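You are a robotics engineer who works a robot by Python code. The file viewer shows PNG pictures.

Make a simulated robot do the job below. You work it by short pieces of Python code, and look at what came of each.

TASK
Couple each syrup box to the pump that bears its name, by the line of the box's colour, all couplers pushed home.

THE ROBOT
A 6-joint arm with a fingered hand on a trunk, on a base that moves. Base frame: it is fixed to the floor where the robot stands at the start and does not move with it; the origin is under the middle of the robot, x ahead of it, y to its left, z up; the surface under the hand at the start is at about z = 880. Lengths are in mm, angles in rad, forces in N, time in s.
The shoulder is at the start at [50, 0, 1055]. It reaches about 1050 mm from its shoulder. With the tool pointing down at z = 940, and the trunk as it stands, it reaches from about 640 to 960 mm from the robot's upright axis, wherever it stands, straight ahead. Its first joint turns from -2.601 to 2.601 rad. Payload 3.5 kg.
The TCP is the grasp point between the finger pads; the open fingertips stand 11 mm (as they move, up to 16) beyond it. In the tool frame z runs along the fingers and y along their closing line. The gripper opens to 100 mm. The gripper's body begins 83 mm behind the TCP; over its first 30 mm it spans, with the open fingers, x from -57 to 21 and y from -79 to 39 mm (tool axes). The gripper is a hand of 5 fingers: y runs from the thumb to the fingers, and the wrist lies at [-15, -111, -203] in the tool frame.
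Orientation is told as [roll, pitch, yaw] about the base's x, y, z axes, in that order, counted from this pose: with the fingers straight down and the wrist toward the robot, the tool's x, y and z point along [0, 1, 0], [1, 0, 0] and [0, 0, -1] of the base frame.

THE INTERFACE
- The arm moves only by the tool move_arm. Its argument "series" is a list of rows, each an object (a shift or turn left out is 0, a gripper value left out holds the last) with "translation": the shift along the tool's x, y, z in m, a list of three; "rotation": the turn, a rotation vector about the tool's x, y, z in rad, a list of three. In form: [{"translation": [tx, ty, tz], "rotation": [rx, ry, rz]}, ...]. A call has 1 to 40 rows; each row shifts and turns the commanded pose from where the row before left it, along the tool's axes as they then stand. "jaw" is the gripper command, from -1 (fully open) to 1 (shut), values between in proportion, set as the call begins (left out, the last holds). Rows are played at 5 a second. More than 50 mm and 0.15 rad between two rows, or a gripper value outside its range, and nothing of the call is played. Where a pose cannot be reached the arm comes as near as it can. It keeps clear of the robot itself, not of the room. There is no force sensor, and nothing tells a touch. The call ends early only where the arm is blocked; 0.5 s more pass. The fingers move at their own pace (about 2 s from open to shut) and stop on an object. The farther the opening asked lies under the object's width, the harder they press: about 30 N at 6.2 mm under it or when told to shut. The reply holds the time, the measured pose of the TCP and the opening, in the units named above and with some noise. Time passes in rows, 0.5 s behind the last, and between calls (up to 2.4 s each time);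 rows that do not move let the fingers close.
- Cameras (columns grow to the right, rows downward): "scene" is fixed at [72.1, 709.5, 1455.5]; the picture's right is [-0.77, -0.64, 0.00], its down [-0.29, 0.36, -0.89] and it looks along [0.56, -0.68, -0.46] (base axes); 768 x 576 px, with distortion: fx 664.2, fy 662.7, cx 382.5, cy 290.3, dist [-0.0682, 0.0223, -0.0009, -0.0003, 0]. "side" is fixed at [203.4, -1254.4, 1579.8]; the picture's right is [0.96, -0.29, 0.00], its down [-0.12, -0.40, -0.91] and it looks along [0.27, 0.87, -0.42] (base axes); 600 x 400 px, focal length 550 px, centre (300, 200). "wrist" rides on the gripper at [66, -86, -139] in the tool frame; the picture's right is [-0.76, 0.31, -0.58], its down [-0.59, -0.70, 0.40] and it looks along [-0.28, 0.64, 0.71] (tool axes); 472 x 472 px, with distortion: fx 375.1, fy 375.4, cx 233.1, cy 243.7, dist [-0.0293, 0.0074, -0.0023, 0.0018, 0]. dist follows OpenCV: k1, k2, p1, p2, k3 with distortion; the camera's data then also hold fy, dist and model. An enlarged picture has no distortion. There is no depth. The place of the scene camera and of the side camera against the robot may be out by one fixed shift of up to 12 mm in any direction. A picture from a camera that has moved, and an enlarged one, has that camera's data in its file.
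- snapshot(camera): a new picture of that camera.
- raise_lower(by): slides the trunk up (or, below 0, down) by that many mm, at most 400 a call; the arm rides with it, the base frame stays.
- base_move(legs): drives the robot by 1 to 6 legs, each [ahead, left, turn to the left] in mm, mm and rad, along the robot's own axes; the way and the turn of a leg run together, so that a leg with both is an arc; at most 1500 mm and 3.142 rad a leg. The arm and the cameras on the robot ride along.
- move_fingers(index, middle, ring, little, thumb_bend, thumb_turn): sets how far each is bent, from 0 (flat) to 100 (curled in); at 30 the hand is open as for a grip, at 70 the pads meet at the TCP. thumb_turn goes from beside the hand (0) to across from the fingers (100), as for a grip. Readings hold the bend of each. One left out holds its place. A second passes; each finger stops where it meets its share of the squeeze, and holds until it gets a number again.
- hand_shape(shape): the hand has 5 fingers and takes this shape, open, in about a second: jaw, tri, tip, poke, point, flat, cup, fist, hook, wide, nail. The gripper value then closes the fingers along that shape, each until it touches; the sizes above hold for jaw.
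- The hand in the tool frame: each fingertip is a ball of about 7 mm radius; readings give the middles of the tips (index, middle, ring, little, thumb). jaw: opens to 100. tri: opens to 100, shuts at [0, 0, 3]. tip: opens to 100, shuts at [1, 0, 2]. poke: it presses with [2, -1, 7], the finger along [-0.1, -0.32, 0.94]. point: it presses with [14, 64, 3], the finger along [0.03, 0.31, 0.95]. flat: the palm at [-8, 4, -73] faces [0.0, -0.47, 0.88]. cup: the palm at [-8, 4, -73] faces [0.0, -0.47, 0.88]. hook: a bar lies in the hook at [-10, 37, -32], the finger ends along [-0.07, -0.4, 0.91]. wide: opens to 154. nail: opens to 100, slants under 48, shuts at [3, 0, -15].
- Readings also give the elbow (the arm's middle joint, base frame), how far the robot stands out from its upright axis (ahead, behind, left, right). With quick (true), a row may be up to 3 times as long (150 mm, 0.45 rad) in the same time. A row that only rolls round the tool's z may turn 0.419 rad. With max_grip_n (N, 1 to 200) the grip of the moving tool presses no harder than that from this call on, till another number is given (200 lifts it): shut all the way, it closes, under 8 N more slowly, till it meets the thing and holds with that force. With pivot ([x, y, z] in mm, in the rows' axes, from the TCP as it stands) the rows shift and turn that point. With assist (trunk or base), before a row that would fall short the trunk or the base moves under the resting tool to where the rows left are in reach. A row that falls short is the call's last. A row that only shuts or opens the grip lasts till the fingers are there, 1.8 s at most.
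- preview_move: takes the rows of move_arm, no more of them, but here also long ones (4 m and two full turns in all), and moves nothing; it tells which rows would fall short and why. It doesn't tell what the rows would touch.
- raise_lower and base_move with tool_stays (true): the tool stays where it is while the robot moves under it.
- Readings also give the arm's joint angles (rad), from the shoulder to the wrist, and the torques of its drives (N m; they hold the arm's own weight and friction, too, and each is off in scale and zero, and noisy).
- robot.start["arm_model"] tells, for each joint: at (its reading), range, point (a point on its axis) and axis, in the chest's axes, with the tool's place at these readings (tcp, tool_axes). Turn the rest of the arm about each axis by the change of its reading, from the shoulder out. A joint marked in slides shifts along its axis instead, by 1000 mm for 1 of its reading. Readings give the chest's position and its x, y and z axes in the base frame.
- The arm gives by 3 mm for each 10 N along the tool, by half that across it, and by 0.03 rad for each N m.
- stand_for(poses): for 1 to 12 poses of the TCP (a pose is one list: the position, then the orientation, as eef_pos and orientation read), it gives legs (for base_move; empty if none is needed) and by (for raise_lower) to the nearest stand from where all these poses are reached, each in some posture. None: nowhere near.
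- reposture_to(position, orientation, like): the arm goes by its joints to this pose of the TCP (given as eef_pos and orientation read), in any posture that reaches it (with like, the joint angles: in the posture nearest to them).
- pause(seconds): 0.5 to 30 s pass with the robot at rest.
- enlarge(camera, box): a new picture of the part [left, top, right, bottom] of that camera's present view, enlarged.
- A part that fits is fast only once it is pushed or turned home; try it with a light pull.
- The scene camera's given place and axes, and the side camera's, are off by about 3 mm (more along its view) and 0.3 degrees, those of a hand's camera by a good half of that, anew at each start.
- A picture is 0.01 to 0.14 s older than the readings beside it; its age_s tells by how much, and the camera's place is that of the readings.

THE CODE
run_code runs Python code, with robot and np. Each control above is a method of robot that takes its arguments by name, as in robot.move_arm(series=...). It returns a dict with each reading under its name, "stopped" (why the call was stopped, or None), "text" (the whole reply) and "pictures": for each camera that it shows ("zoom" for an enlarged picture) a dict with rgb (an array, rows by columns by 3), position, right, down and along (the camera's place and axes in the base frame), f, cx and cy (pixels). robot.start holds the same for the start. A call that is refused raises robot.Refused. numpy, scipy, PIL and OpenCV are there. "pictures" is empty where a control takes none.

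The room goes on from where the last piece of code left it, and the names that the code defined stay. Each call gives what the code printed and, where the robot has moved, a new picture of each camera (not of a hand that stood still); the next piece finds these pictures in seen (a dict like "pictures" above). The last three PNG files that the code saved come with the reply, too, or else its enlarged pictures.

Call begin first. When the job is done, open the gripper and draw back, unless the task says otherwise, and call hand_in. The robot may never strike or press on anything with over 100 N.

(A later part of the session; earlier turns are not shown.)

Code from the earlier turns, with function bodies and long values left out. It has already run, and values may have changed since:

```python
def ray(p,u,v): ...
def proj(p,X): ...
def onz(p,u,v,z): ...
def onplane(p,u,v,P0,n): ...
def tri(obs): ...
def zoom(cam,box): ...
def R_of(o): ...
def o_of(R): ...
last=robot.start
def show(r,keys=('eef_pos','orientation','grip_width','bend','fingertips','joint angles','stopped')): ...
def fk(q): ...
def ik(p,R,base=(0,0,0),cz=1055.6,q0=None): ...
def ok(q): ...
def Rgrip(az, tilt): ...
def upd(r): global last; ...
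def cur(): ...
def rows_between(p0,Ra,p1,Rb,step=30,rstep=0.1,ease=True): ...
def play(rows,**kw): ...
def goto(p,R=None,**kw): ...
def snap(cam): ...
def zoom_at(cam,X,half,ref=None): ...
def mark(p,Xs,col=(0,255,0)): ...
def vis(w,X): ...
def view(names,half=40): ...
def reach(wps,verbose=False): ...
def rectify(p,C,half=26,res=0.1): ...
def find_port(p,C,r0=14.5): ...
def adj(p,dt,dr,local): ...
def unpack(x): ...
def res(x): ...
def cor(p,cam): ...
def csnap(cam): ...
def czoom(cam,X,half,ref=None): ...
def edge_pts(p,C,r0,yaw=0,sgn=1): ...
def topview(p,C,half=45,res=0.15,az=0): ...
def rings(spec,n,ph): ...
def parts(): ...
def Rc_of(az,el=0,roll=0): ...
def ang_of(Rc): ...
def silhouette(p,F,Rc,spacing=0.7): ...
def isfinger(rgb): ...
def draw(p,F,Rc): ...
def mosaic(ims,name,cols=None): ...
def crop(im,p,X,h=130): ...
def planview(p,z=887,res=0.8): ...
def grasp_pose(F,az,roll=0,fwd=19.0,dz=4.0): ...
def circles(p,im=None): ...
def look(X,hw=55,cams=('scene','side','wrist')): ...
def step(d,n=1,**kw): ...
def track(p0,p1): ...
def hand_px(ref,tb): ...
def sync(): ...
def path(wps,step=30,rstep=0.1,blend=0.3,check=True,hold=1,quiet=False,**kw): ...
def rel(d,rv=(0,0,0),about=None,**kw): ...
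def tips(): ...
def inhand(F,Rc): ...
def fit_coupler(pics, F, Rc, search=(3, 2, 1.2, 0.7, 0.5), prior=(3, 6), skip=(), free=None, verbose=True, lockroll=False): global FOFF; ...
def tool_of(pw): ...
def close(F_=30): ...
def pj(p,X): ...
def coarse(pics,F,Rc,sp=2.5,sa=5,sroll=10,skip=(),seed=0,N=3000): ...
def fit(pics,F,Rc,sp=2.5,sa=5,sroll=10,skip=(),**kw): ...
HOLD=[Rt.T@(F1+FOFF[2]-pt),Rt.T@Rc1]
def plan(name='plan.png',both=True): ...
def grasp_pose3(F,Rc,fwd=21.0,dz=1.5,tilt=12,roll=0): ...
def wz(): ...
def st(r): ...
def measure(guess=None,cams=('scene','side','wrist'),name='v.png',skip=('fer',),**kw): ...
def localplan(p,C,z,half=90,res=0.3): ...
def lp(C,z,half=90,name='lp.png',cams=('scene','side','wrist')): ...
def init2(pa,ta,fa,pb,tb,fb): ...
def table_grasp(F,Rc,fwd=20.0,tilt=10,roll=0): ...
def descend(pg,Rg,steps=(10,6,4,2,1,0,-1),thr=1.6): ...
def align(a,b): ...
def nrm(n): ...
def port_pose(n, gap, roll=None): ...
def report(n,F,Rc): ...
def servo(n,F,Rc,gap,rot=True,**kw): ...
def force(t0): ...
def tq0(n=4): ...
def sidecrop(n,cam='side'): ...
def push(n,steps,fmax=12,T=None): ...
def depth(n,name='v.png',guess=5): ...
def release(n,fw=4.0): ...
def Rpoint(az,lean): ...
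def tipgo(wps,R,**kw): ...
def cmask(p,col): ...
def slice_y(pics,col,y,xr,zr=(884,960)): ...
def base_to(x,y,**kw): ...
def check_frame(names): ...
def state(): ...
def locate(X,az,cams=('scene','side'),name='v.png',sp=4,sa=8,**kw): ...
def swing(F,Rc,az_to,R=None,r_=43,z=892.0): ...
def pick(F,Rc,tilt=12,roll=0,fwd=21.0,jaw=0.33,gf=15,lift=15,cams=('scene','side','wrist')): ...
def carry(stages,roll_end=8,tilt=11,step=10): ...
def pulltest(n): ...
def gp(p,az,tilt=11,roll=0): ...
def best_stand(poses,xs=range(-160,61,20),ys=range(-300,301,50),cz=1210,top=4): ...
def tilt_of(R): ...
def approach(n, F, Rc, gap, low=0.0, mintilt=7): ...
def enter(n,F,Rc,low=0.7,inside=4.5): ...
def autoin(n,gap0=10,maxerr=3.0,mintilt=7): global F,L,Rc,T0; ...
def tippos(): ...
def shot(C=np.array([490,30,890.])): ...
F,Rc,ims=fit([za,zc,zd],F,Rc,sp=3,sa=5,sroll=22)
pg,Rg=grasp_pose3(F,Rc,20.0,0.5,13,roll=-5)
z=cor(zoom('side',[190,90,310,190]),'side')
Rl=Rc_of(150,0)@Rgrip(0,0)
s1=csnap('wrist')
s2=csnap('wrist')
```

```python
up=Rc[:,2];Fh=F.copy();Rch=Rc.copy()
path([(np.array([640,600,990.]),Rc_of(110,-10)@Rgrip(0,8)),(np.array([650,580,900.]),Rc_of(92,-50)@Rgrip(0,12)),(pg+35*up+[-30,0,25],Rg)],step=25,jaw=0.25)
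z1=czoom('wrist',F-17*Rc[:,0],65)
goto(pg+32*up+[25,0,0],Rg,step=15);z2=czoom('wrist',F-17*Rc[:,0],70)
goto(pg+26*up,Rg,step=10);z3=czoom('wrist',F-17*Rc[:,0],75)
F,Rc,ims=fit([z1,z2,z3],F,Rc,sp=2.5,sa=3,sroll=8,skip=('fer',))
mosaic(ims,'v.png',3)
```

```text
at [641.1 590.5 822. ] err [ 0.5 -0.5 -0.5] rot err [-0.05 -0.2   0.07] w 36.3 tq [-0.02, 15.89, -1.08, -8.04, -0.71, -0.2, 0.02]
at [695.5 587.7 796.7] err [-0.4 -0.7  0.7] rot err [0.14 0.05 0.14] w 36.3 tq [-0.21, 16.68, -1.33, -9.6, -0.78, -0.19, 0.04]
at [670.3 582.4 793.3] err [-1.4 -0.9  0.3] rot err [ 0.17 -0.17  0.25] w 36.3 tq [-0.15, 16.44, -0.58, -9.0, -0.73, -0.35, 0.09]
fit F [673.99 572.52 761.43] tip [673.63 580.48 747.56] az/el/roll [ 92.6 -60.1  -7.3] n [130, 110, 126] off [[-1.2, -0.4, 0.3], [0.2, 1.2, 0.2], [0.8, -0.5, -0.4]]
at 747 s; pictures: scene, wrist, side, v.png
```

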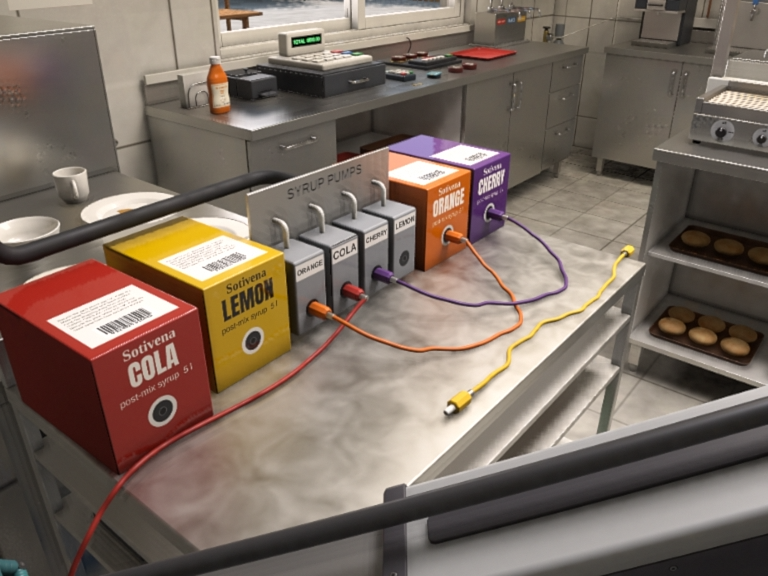

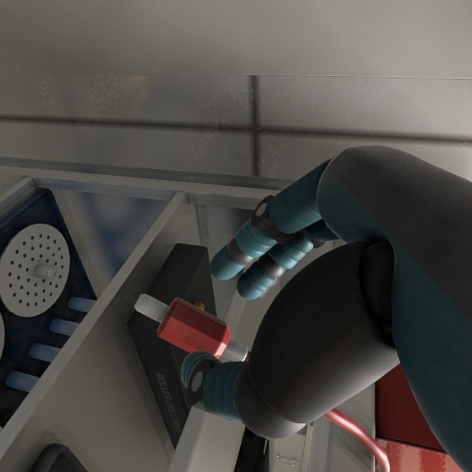

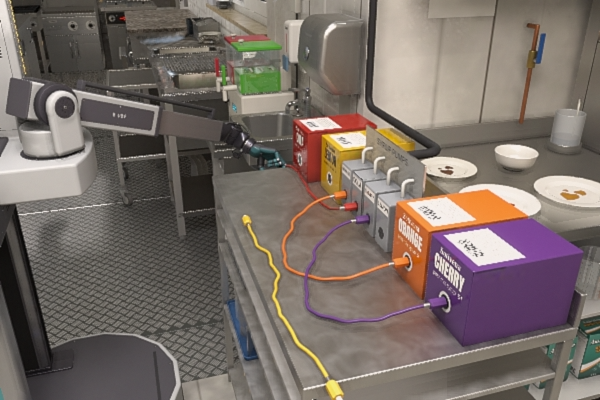

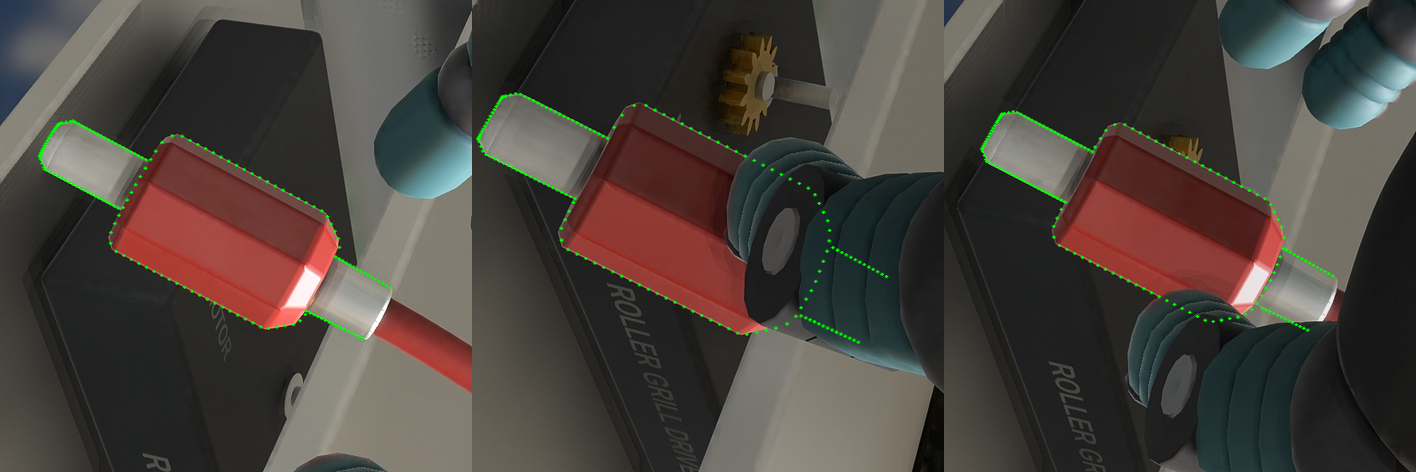

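```python
_,Rg=grasp_pose3(F,Rc,20.0,0.5,13,roll=-7)
H=np.array([19.8,0,4.6]);pg=F-Rg@H
path([(pg+12*up,Rg),(pg,Rg)],step=5,hold=2)
def mono(F,Rc,k=2):
    out=[]
    for i in range(k):
        z=wz();F1,Rc1,ims=fit([z],F,Rc,sp=2,sa=3,sroll=5,skip=('fer',));pt,Rt=tool_of(z)
        h=Rt.T@(F1+FOFF[0]-pt);a=Rt.T@Rc1[:,0];print('in hand',h.round(1),'tilt',round(np.degrees(np.arctan2(a[2],a[0])),1),'side',round(np.degrees(np.arcsin(a[1])),1))
        out.append(ims[0])
    return h,Rt.T@Rc1,out
h,Rh,ims=mono(F,Rc,1)
mosaic(ims,'v.png',1)
```

```text
at [675.5 564.  778.8] err [ 1.   1.6 -0.3] rot err [-0.06  0.21 -0.23] w 36.3 tq [0.22, 15.24, -1.16, -9.81, -0.69, -0.26, 0.07]
fit F [673.11 571.35 760.73] tip [672.53 579.55 747.  ] az/el/roll [ 94.  -59.1  -7.4] n [134] off [[0.0, -0.0, -0.0]]
in hand [18.3  0.6  6.1] tilt 11.8 side -0.5
at 750 s; pictures: scene, wrist, side, v.png
```

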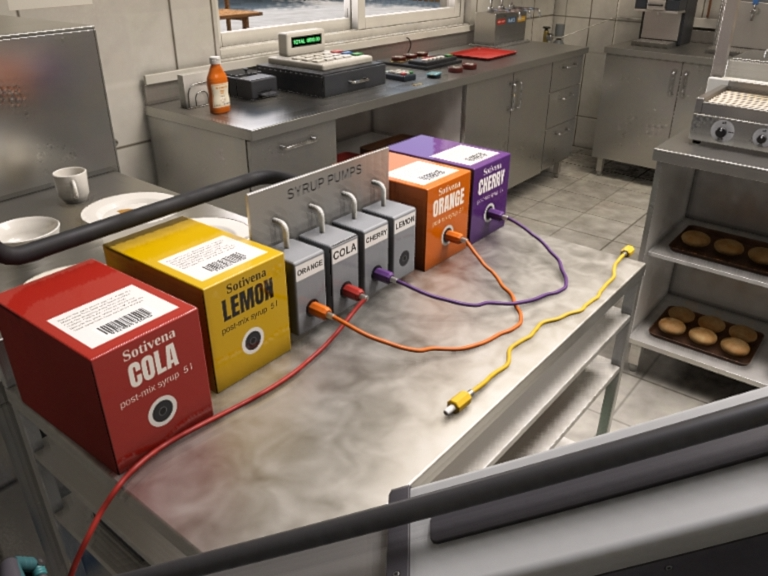

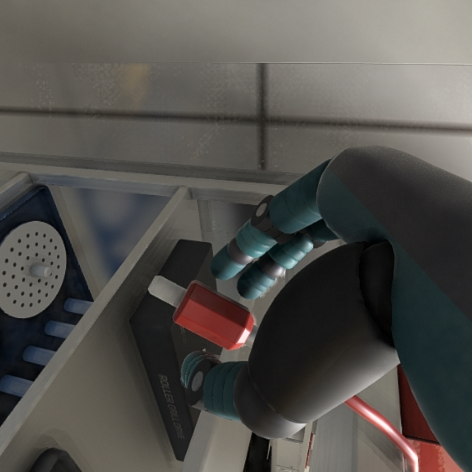

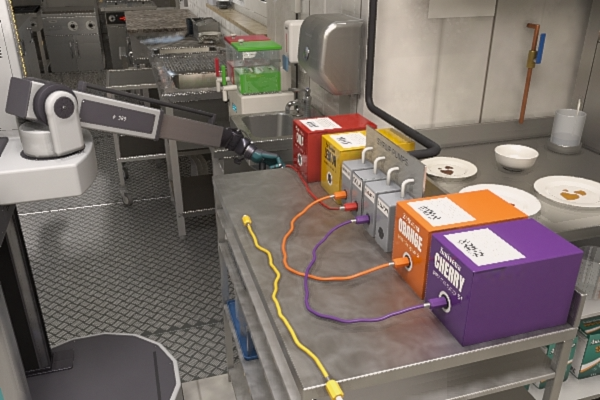

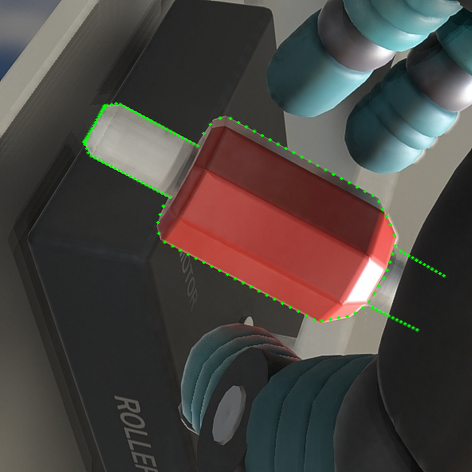

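```python
rel(Rg@np.array([-1.2,0.3,1.7]),step=2,hold=2)
s_=[wz()]
upd(robot.move_arm(series=[{}]*2,jaw=0.54,max_grip_n=8))
r=upd(robot.move_arm(series=[{}]*3,jaw=1,max_grip_n=9));st(r);s_.append(wz())
r=upd(robot.move_arm(series=[{}]*3,jaw=1,max_grip_n=15));st(r)
h,Rh,ims=mono(F,Rc,1);HOLD[0],HOLD[1]=h,Rh
mosaic(s_+ims,'v.png',3)
```

```text
at [675.3 562.2 778.9] err [-0.1  1.3  0.2] rot err [-0.04  0.15 -0.16] w 36.3 tq [-0.45, 15.58, -0.72, -10.29, -0.7, -0.23, 0.08]
753.9 w 16.6 [[9.4, 14.3, 3.9], [-8.7, 14.7, 3.8]] [0.6, -16.1, 2.7] [63.0, 64.0, 100.0, 100.0, 63.0, 100.0]
754.6 w 14.2 [[9.2, 14.3, 4.0], [-7.4, 14.2, 3.5]] [-0.2, -15.4, 2.0] [64.0, 64.0, 100.0, 100.0, 63.0, 100.0]
fit F [671.27 569.61 759.81] tip [670.11 577.81 746.12] az/el/roll [ 98.  -58.8   0.2] n [112] off [[-0.0, 0.0, 0.0]]
in hand [19.9 -2.4  3.7] tilt 11.5 side -2.6
at 755 s; pictures: scene, wrist, side, v.png
```

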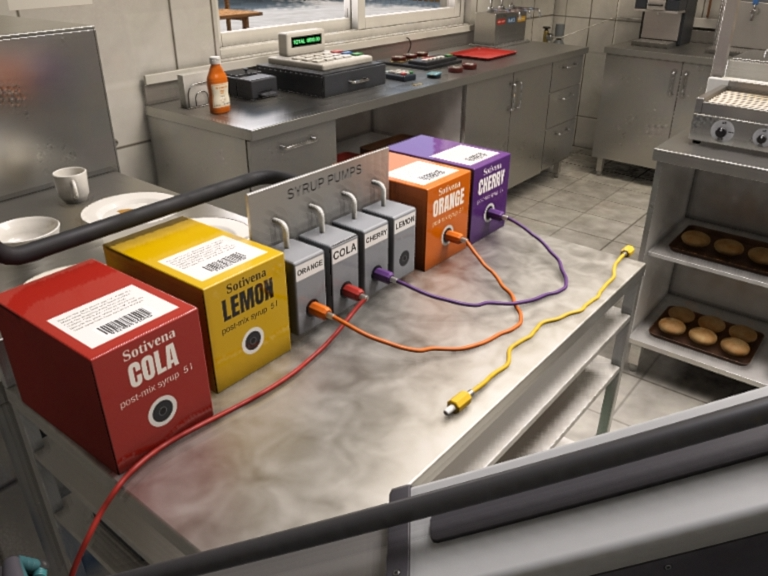

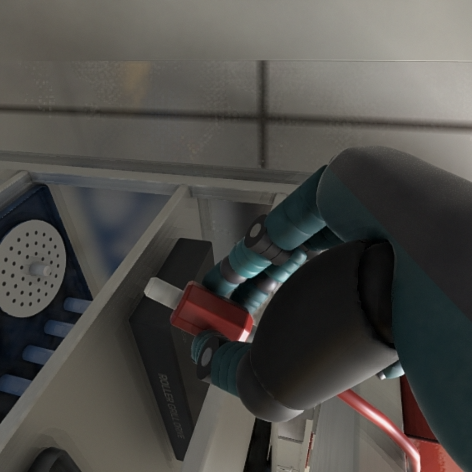

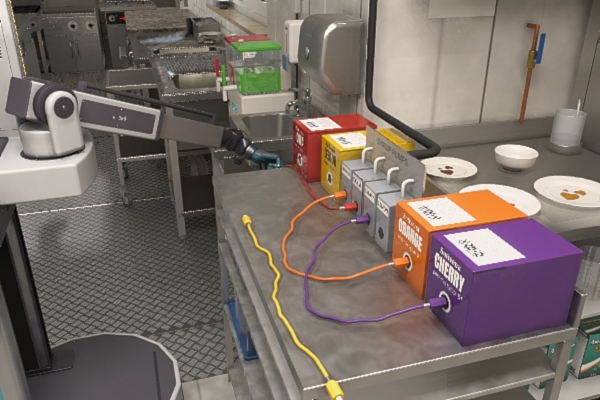

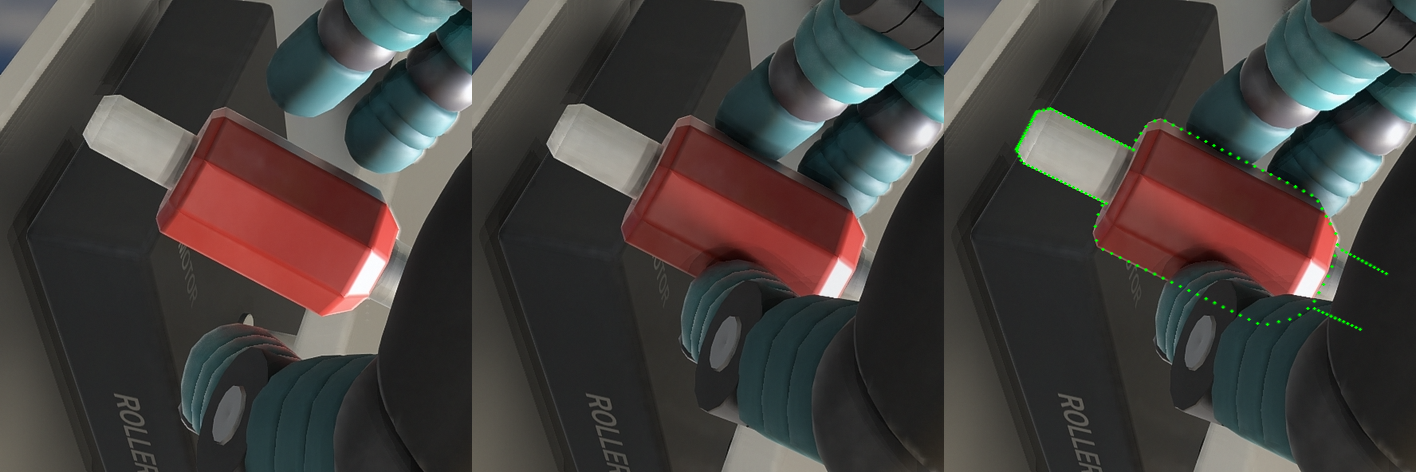

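```python
def G(p,az,el=0,roll=0,tilt=12): return (np.array(p,float),Rc_of(az,el,roll)@Rgrip(0,tilt))
W2=[G([495,568,915],103),G([485,530,915],88),G([500,475,914],66),G([555,418,912],38),G([622,376,908],7)]
b=last['robot x, y, heading']
print([round(ok(ik(p,R,(-145,263,0),1211)),2) for p,R in W2+[G([690,371,940],2,0,8,10)]])
path([G([668,586,835],94,-36,-5),G([645,590,910],97,-4,-2)],step=14,rstep=0.1);st(last);ims=[wz()]
base_to(-145,263);st(last)
path(W2[:2],step=16,rstep=0.1);st(last);ims.append(wz())
if last['grip_width']>8:
    path(W2[2:],step=16,rstep=0.1);st(last);ims.append(wz())
mosaic(ims,'v2.png',3)
```

```text
[0.28, 0.17, 0.17, 0.41, 0.49, 0.22]
at [644.9 589.9 910.1] err [-0.1 -0.1  0.1] rot err [ 0.03 -0.06 -0.15] w 15.1 tq [-0.07, 14.06, -1.47, -4.62, 0.15, 0.83, -0.03]
757.9 w 15.1 [[7.7, 14.3, 4.6], [-7.4, 14.2, 3.5]] [0.7, -15.8, 2.9] [64.0, 65.0, 100.0, 100.0, 63.0, 100.0]
[-143.0, 267.7, 0.005] [-144.2, 267.9, 1211.4] [572.4, 585.4, 910.5]
759.3 w 15.9 [[9.2, 14.0, 4.3], [-9.5, 13.4, 3.9]] [0.7, -15.8, 2.9] [65.0, 65.0, 100.0, 100.0, 63.0, 100.0]
at [484.  532.4 915.3] err [-1.   2.4  0.3] rot err [-0.02  0.29  0.22] w 16.0 tq [-0.74, 11.34, -0.91, -4.53, 0.07, 0.57, 0.02]
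762.1 w 16.0 [[8.9, 13.8, 3.2], [-9.5, 13.4, 3.9]] [0.7, -15.8, 2.9] [65.0, 65.0, 100.0, 100.0, 63.0, 100.0]
at [623.1 377.3 908.1] err [1.1 1.3 0.1] rot err [ 0.02 -0.2  -0.37] w 14.4 tq [-1.25, 15.45, -0.86, -4.5, -0.79, -0.19, 0.01]
766.7 w 14.4 [[8.4, 13.9, 3.7], [-8.8, 13.5, 2.8]] [-0.8, -15.7, 3.4] [64.0, 65.0, 100.0, 100.0, 63.0, 100.0]
at 767 s; pictures: scene, wrist, side, v2.png
```

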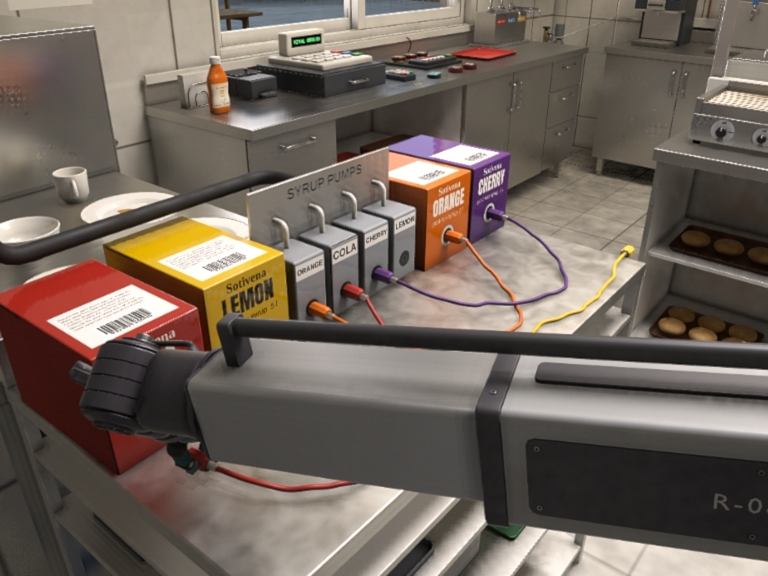

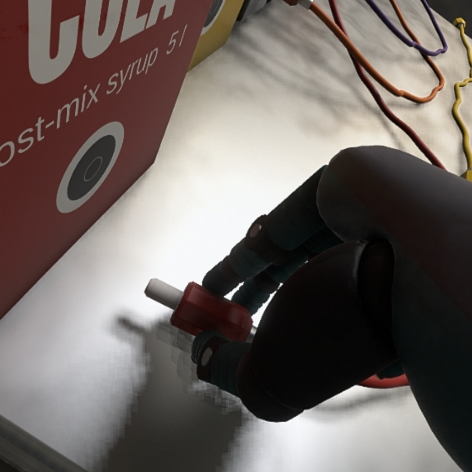

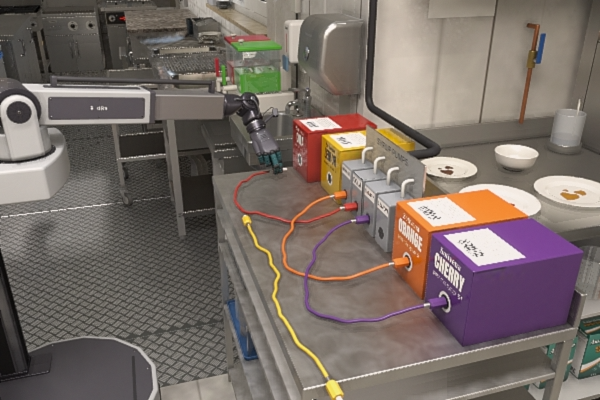

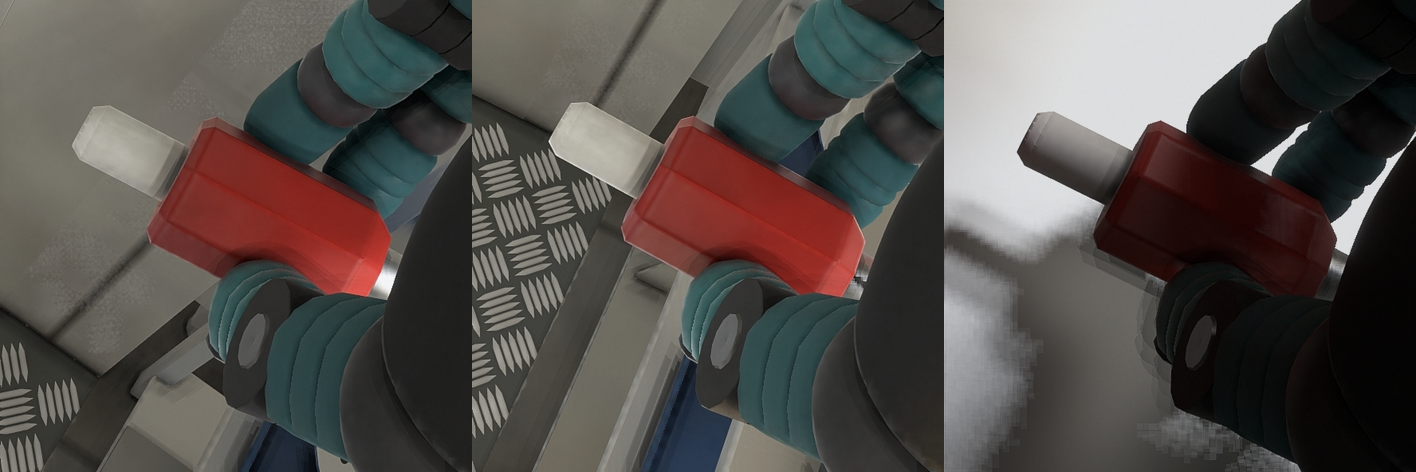

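```python
n='bCOLA'
F,Rc,L=measure(name='v2.png')
a=HOLD[1][:,0];tl=np.degrees(np.arctan2(a[2],a[0]))
if tl>7.5:
    p1,R1=port_pose(n,10);print(p1,tilt_of(R1))
    path([(p1+[-12,0,-4],R1),(p1,R1)],step=12,rstep=0.08)
    f_=autoin(n)
    if f_ is not None and f_@nrm(n)<6.5:
        push(n,[3,3],7)
    else: mosaic([sidecrop(n),sidecrop(n,'scene')],'v.png',2)
```

```text
fit F [642.39 380.2  905.68] tip [658.2  382.61 905.43] az/el/roll [ 8.7 -0.9  3.3] n [30, 95, 106] off [[-0.1, 0.0, -0.1], [0.1, -0.0, 0.0], [-0.3, 0.2, 0.7]]
in hand [19.4 -1.8  5.2] tilt 13.1 side -2.0
[654.792 368.272 939.129] 12.680763004452302
at [654.7 367.8 939.4] err [-0.1 -0.5  0.3] rot err [ 0.09 -0.14  0.04] w 14.4 tq [0.1, 16.71, -0.8, -2.33, -0.56, -0.1, -0.03]
fit F [674.47 369.18 938.27] tip [690.47 369.64 938.39] az/el/roll [1.6 0.5 7.3] n [38, 92, 105] off [[-0.1, -0.0, -0.1], [0.0, 0.0, 0.1], [1.4, 0.1, 0.6]]
in hand [19.5 -1.9  4.9] tilt 12.7 side -1.8
bCOLA: tip gap 10.42 left -0.93 up -0.27; axis left -0.2 up 0.5
at [660.2 367.5 939.1] err [-0.5 -1.6 -0.7] rot err [ 0.02  0.07 -0.1 ] w 14.4 tq [-0.31, 16.47, -0.84, -2.03, -0.52, -0.06, 0.07]
hand tilt 12.3
fit F [680.14 370.29 937.88] tip [696.13 370.85 937.84] az/el/roll [ 2.  -0.1 13.3] n [38, 93, 106] off [[-0.1, -0.1, -0.0], [-0.0, 0.0, 0.0], [1.4, 0.5, 0.6]]
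in hand [19.5 -1.8  5. ] tilt 12.7 side -2.0
bCOLA: tip gap 4.72 left 0.10 up -0.82; axis left 0.1 up -0.1
creep mm/s -0.01 None None
entered? F [ 1.6  0.3 -0. ] [-1.  -0.5 -2.2]
3 [672.0, 368.6, 940.7] [-0.9 -0.8  0.1] F [ 4.5  0.9 -0.2] 14.4
3 [674.4, 369.9, 940.0] [-1.5  0.4 -0.6] F [3.4 0.2 0.2] 14.4
at 775 s; pictures: scene, wrist, side, v2.png, v3.png, v.png
```

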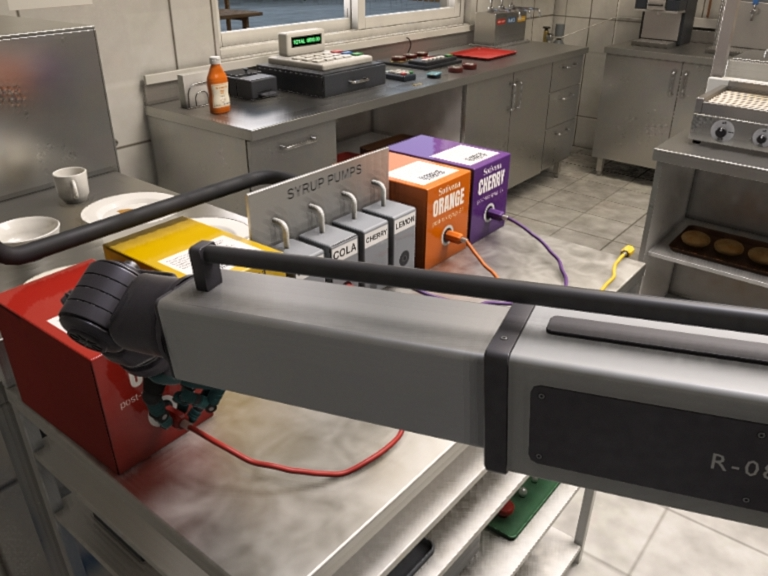

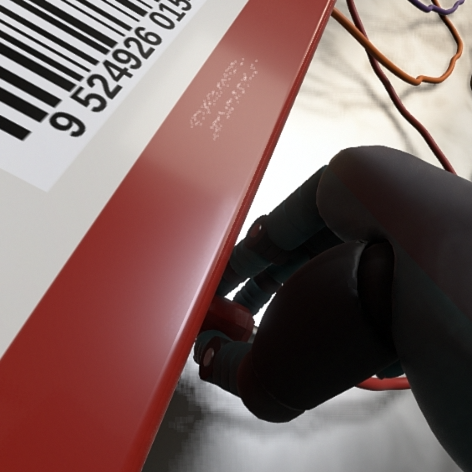

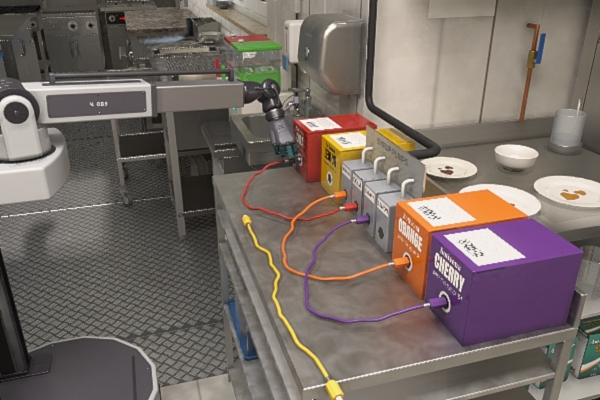

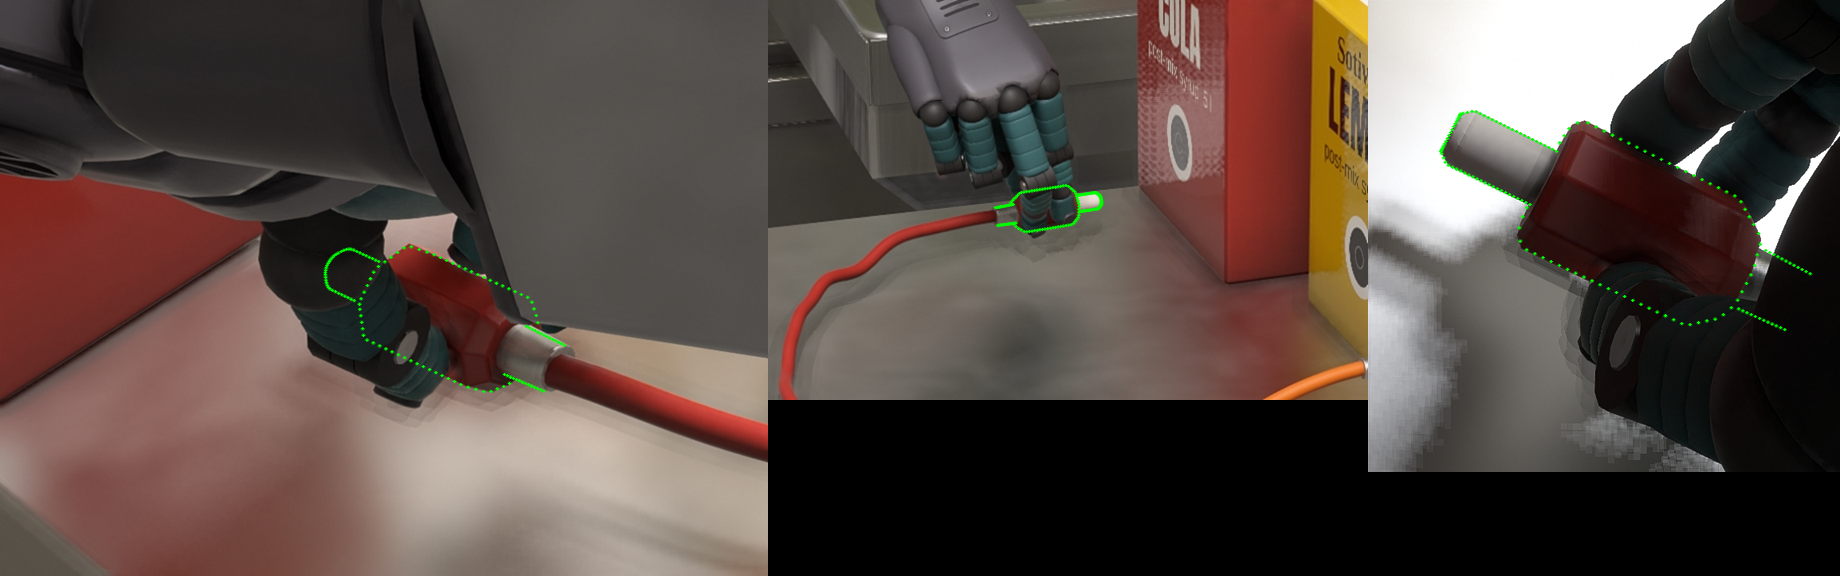

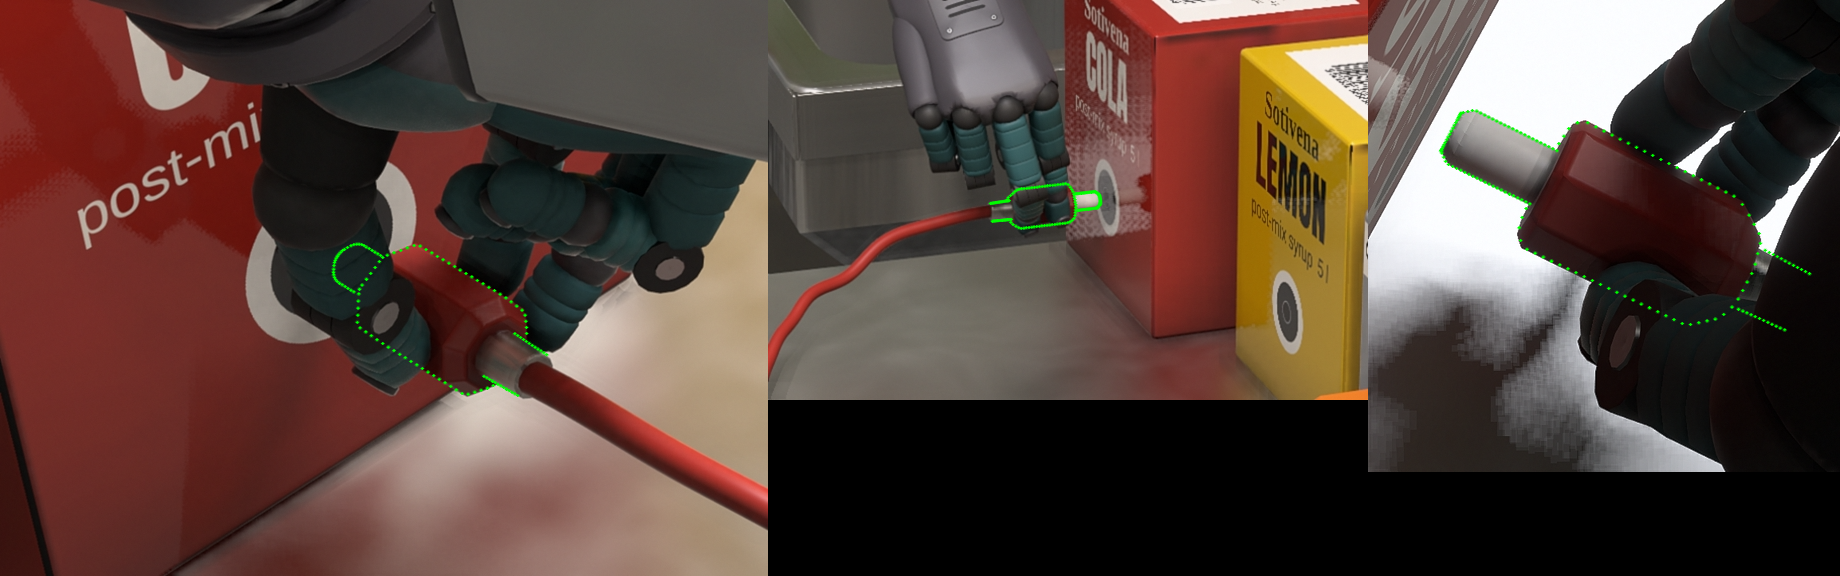

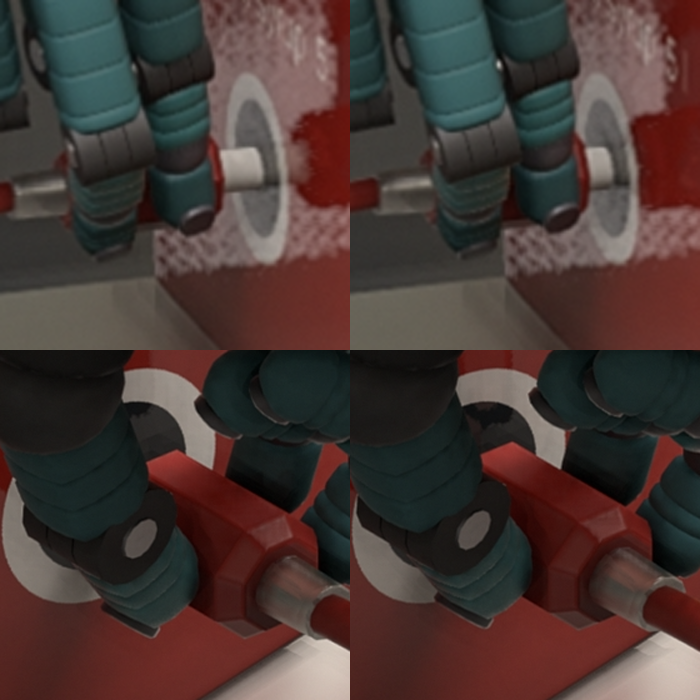

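```python
upd(robot.move_arm(series=[{}]*1,jaw=1,max_grip_n=20))
push(n,[3,2.5,2.5,2,1.5,1.5,1.2],14.5)
Fd,Rd=depth(n,'v2.png',1.0)
```

```text
3 [676.4, 367.7, 939.4] [-2.5 -1.9 -1.2] F [8.8 0.3 0.5] 14.5
2.5 [677.0, 369.7, 940.7] [-4.4  0.   0.1] F [ 9.9 -1.3 -0.4] 14.4
2.5 [681.3, 369.6, 941.3] [-2.6 -0.2  0.7] F [10.2 -0.3  1.2] 14.4
2 [682.4, 369.4, 940.4] [-3.5 -0.4 -0.2] F [10.  -1.   0.1] 14.4
1.5 [682.8, 368.8, 939.5] [-4.6 -1.1 -1.1] F [11.5 -1.   0.4] 14.4
1.5 [684.2, 368.4, 940.3] [-4.7 -1.5 -0.3] F [16.6 -0.2  0.9] 12.9
fit F [700.23 370.86 939.48] tip [716.21 371.59 939.82] az/el/roll [2.6 1.2 9.9] n [64, 56] off [[-0.0, 0.0, -0.0], [0.0, 0.0, 0.0]]
body to face 0.62
at 783 s; pictures: scene, wrist, side, v.png, v2.png
```

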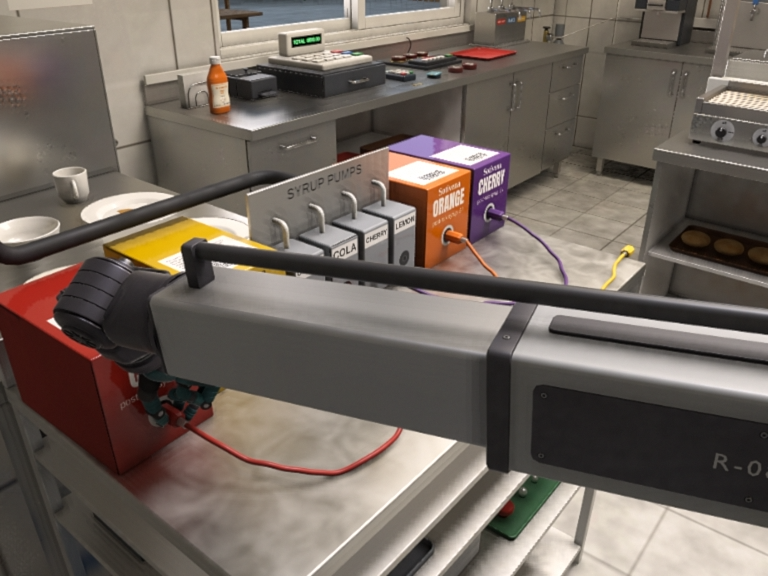

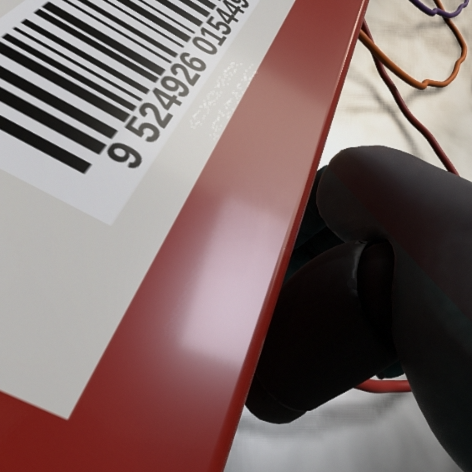

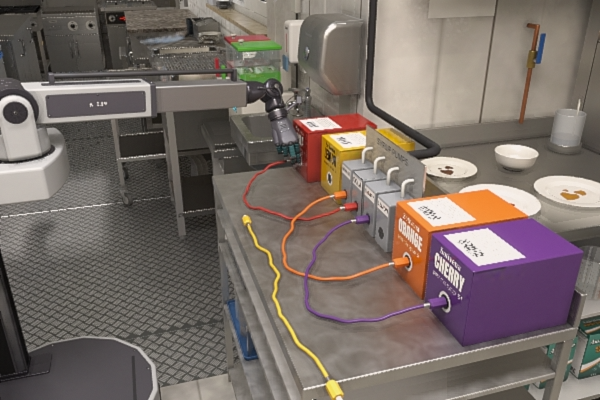

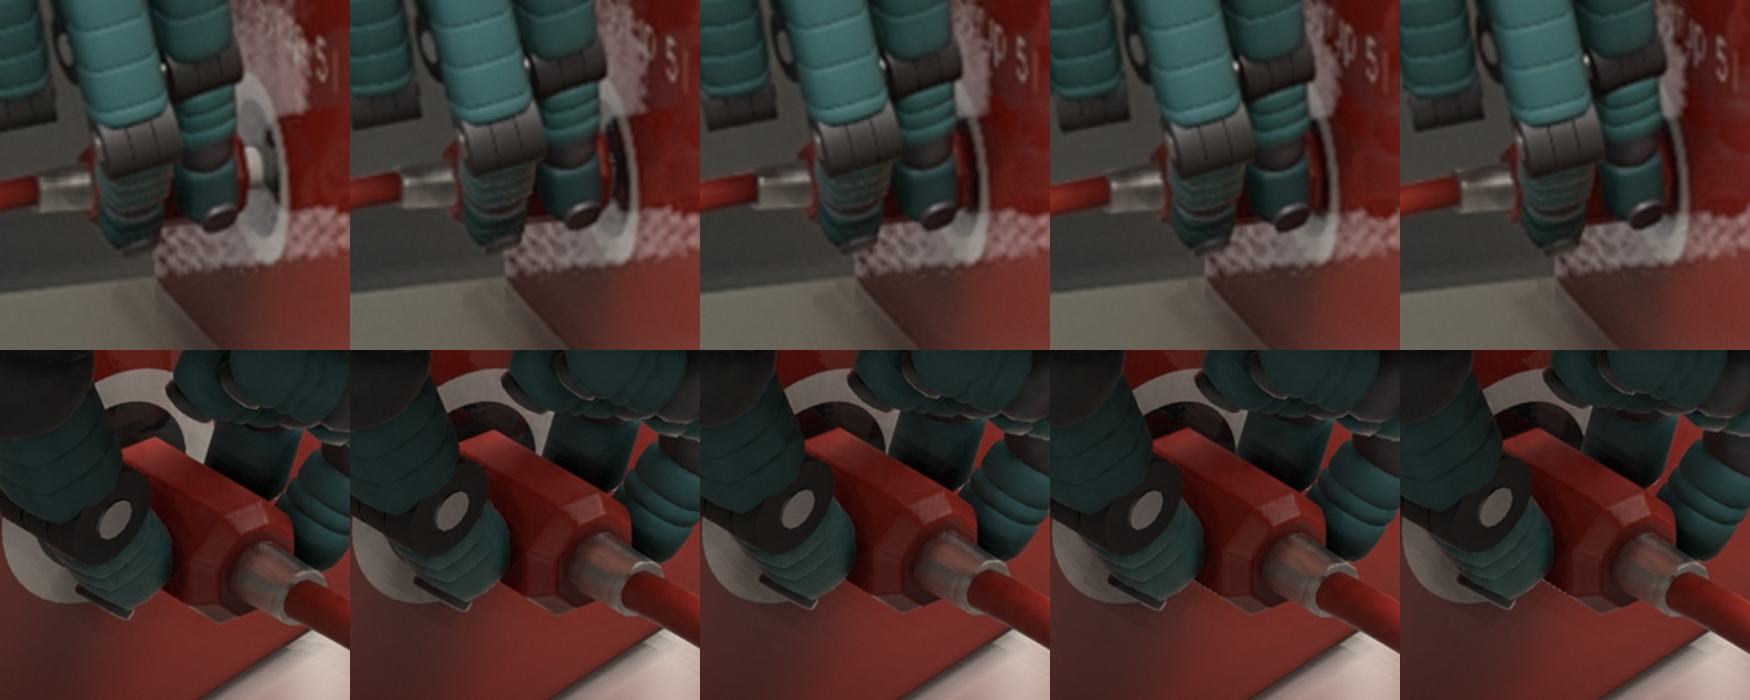

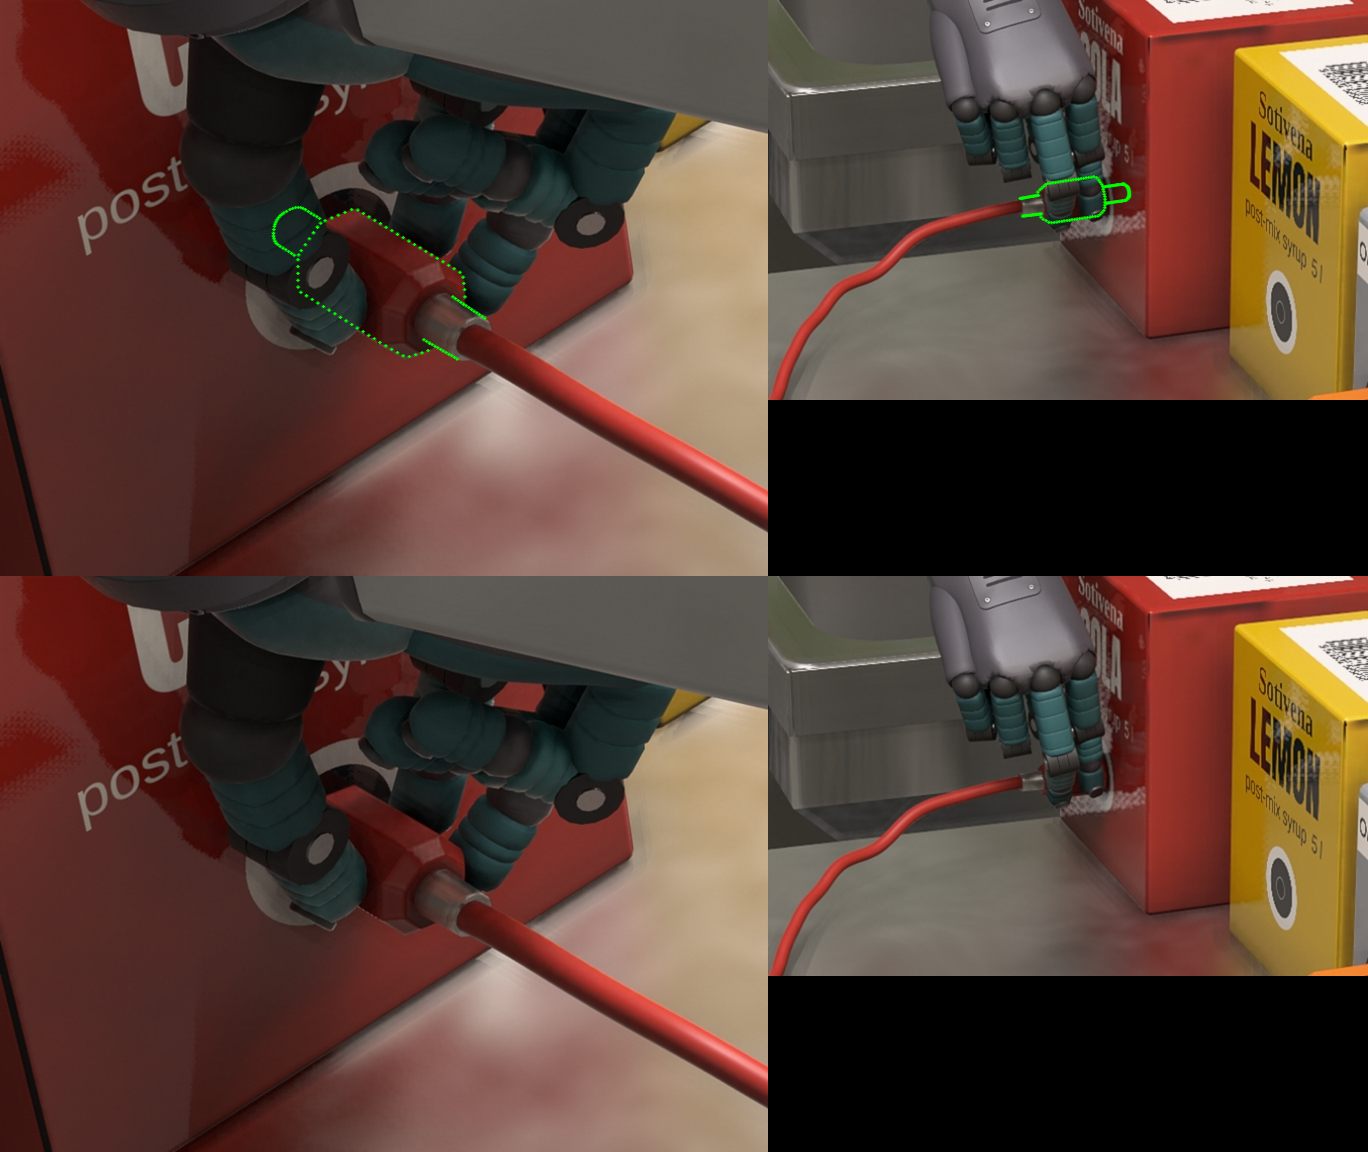

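```python
im=pulltest(n)
release(n,3.5)
path([(np.array([560,200,1100.]),Rc_of(10)@Rgrip(0,10)),(np.array([500,-120,1130.]),Rc_of(10)@Rgrip(0,5))],step=35)
Fd,Rd=depth(n,'v2.png',0.7)
plan()
```

```text
pull [ 4.8 -0.4  0.8]
pull [ 0.8 -1.  -0.4]
pull [-2.6  0.4 -0.1]
pull [-5.6 -1.2 -1.7]
at [ 595.3  366.9 1052.3] err [-2.6 -0.1  1.7] rot err [ 0.02  0.13 -0.09] w 36.2 tq [-0.93, 14.02, -0.24, 2.39, -0.52, -0.04, -0.03]
at [ 500.9 -119.5 1129. ] err [ 0.9  0.5 -1. ] rot err [-0.01  0.07 -0.1 ] w 36.2 tq [-0.76, 14.35, -1.54, 5.2, -0.33, 0.37, 0.03]
fit F [700.84 371.45 939.38] tip [716.77 372.4  940.5 ] az/el/roll [3.4 4.  7.3] n [90, 85] off [[0.0, -0.0, 0.0], [-0.0, 0.0, -0.0]]
body to face -0.0
at 799 s; pictures: scene, wrist, side, v2.png, plan.png
```

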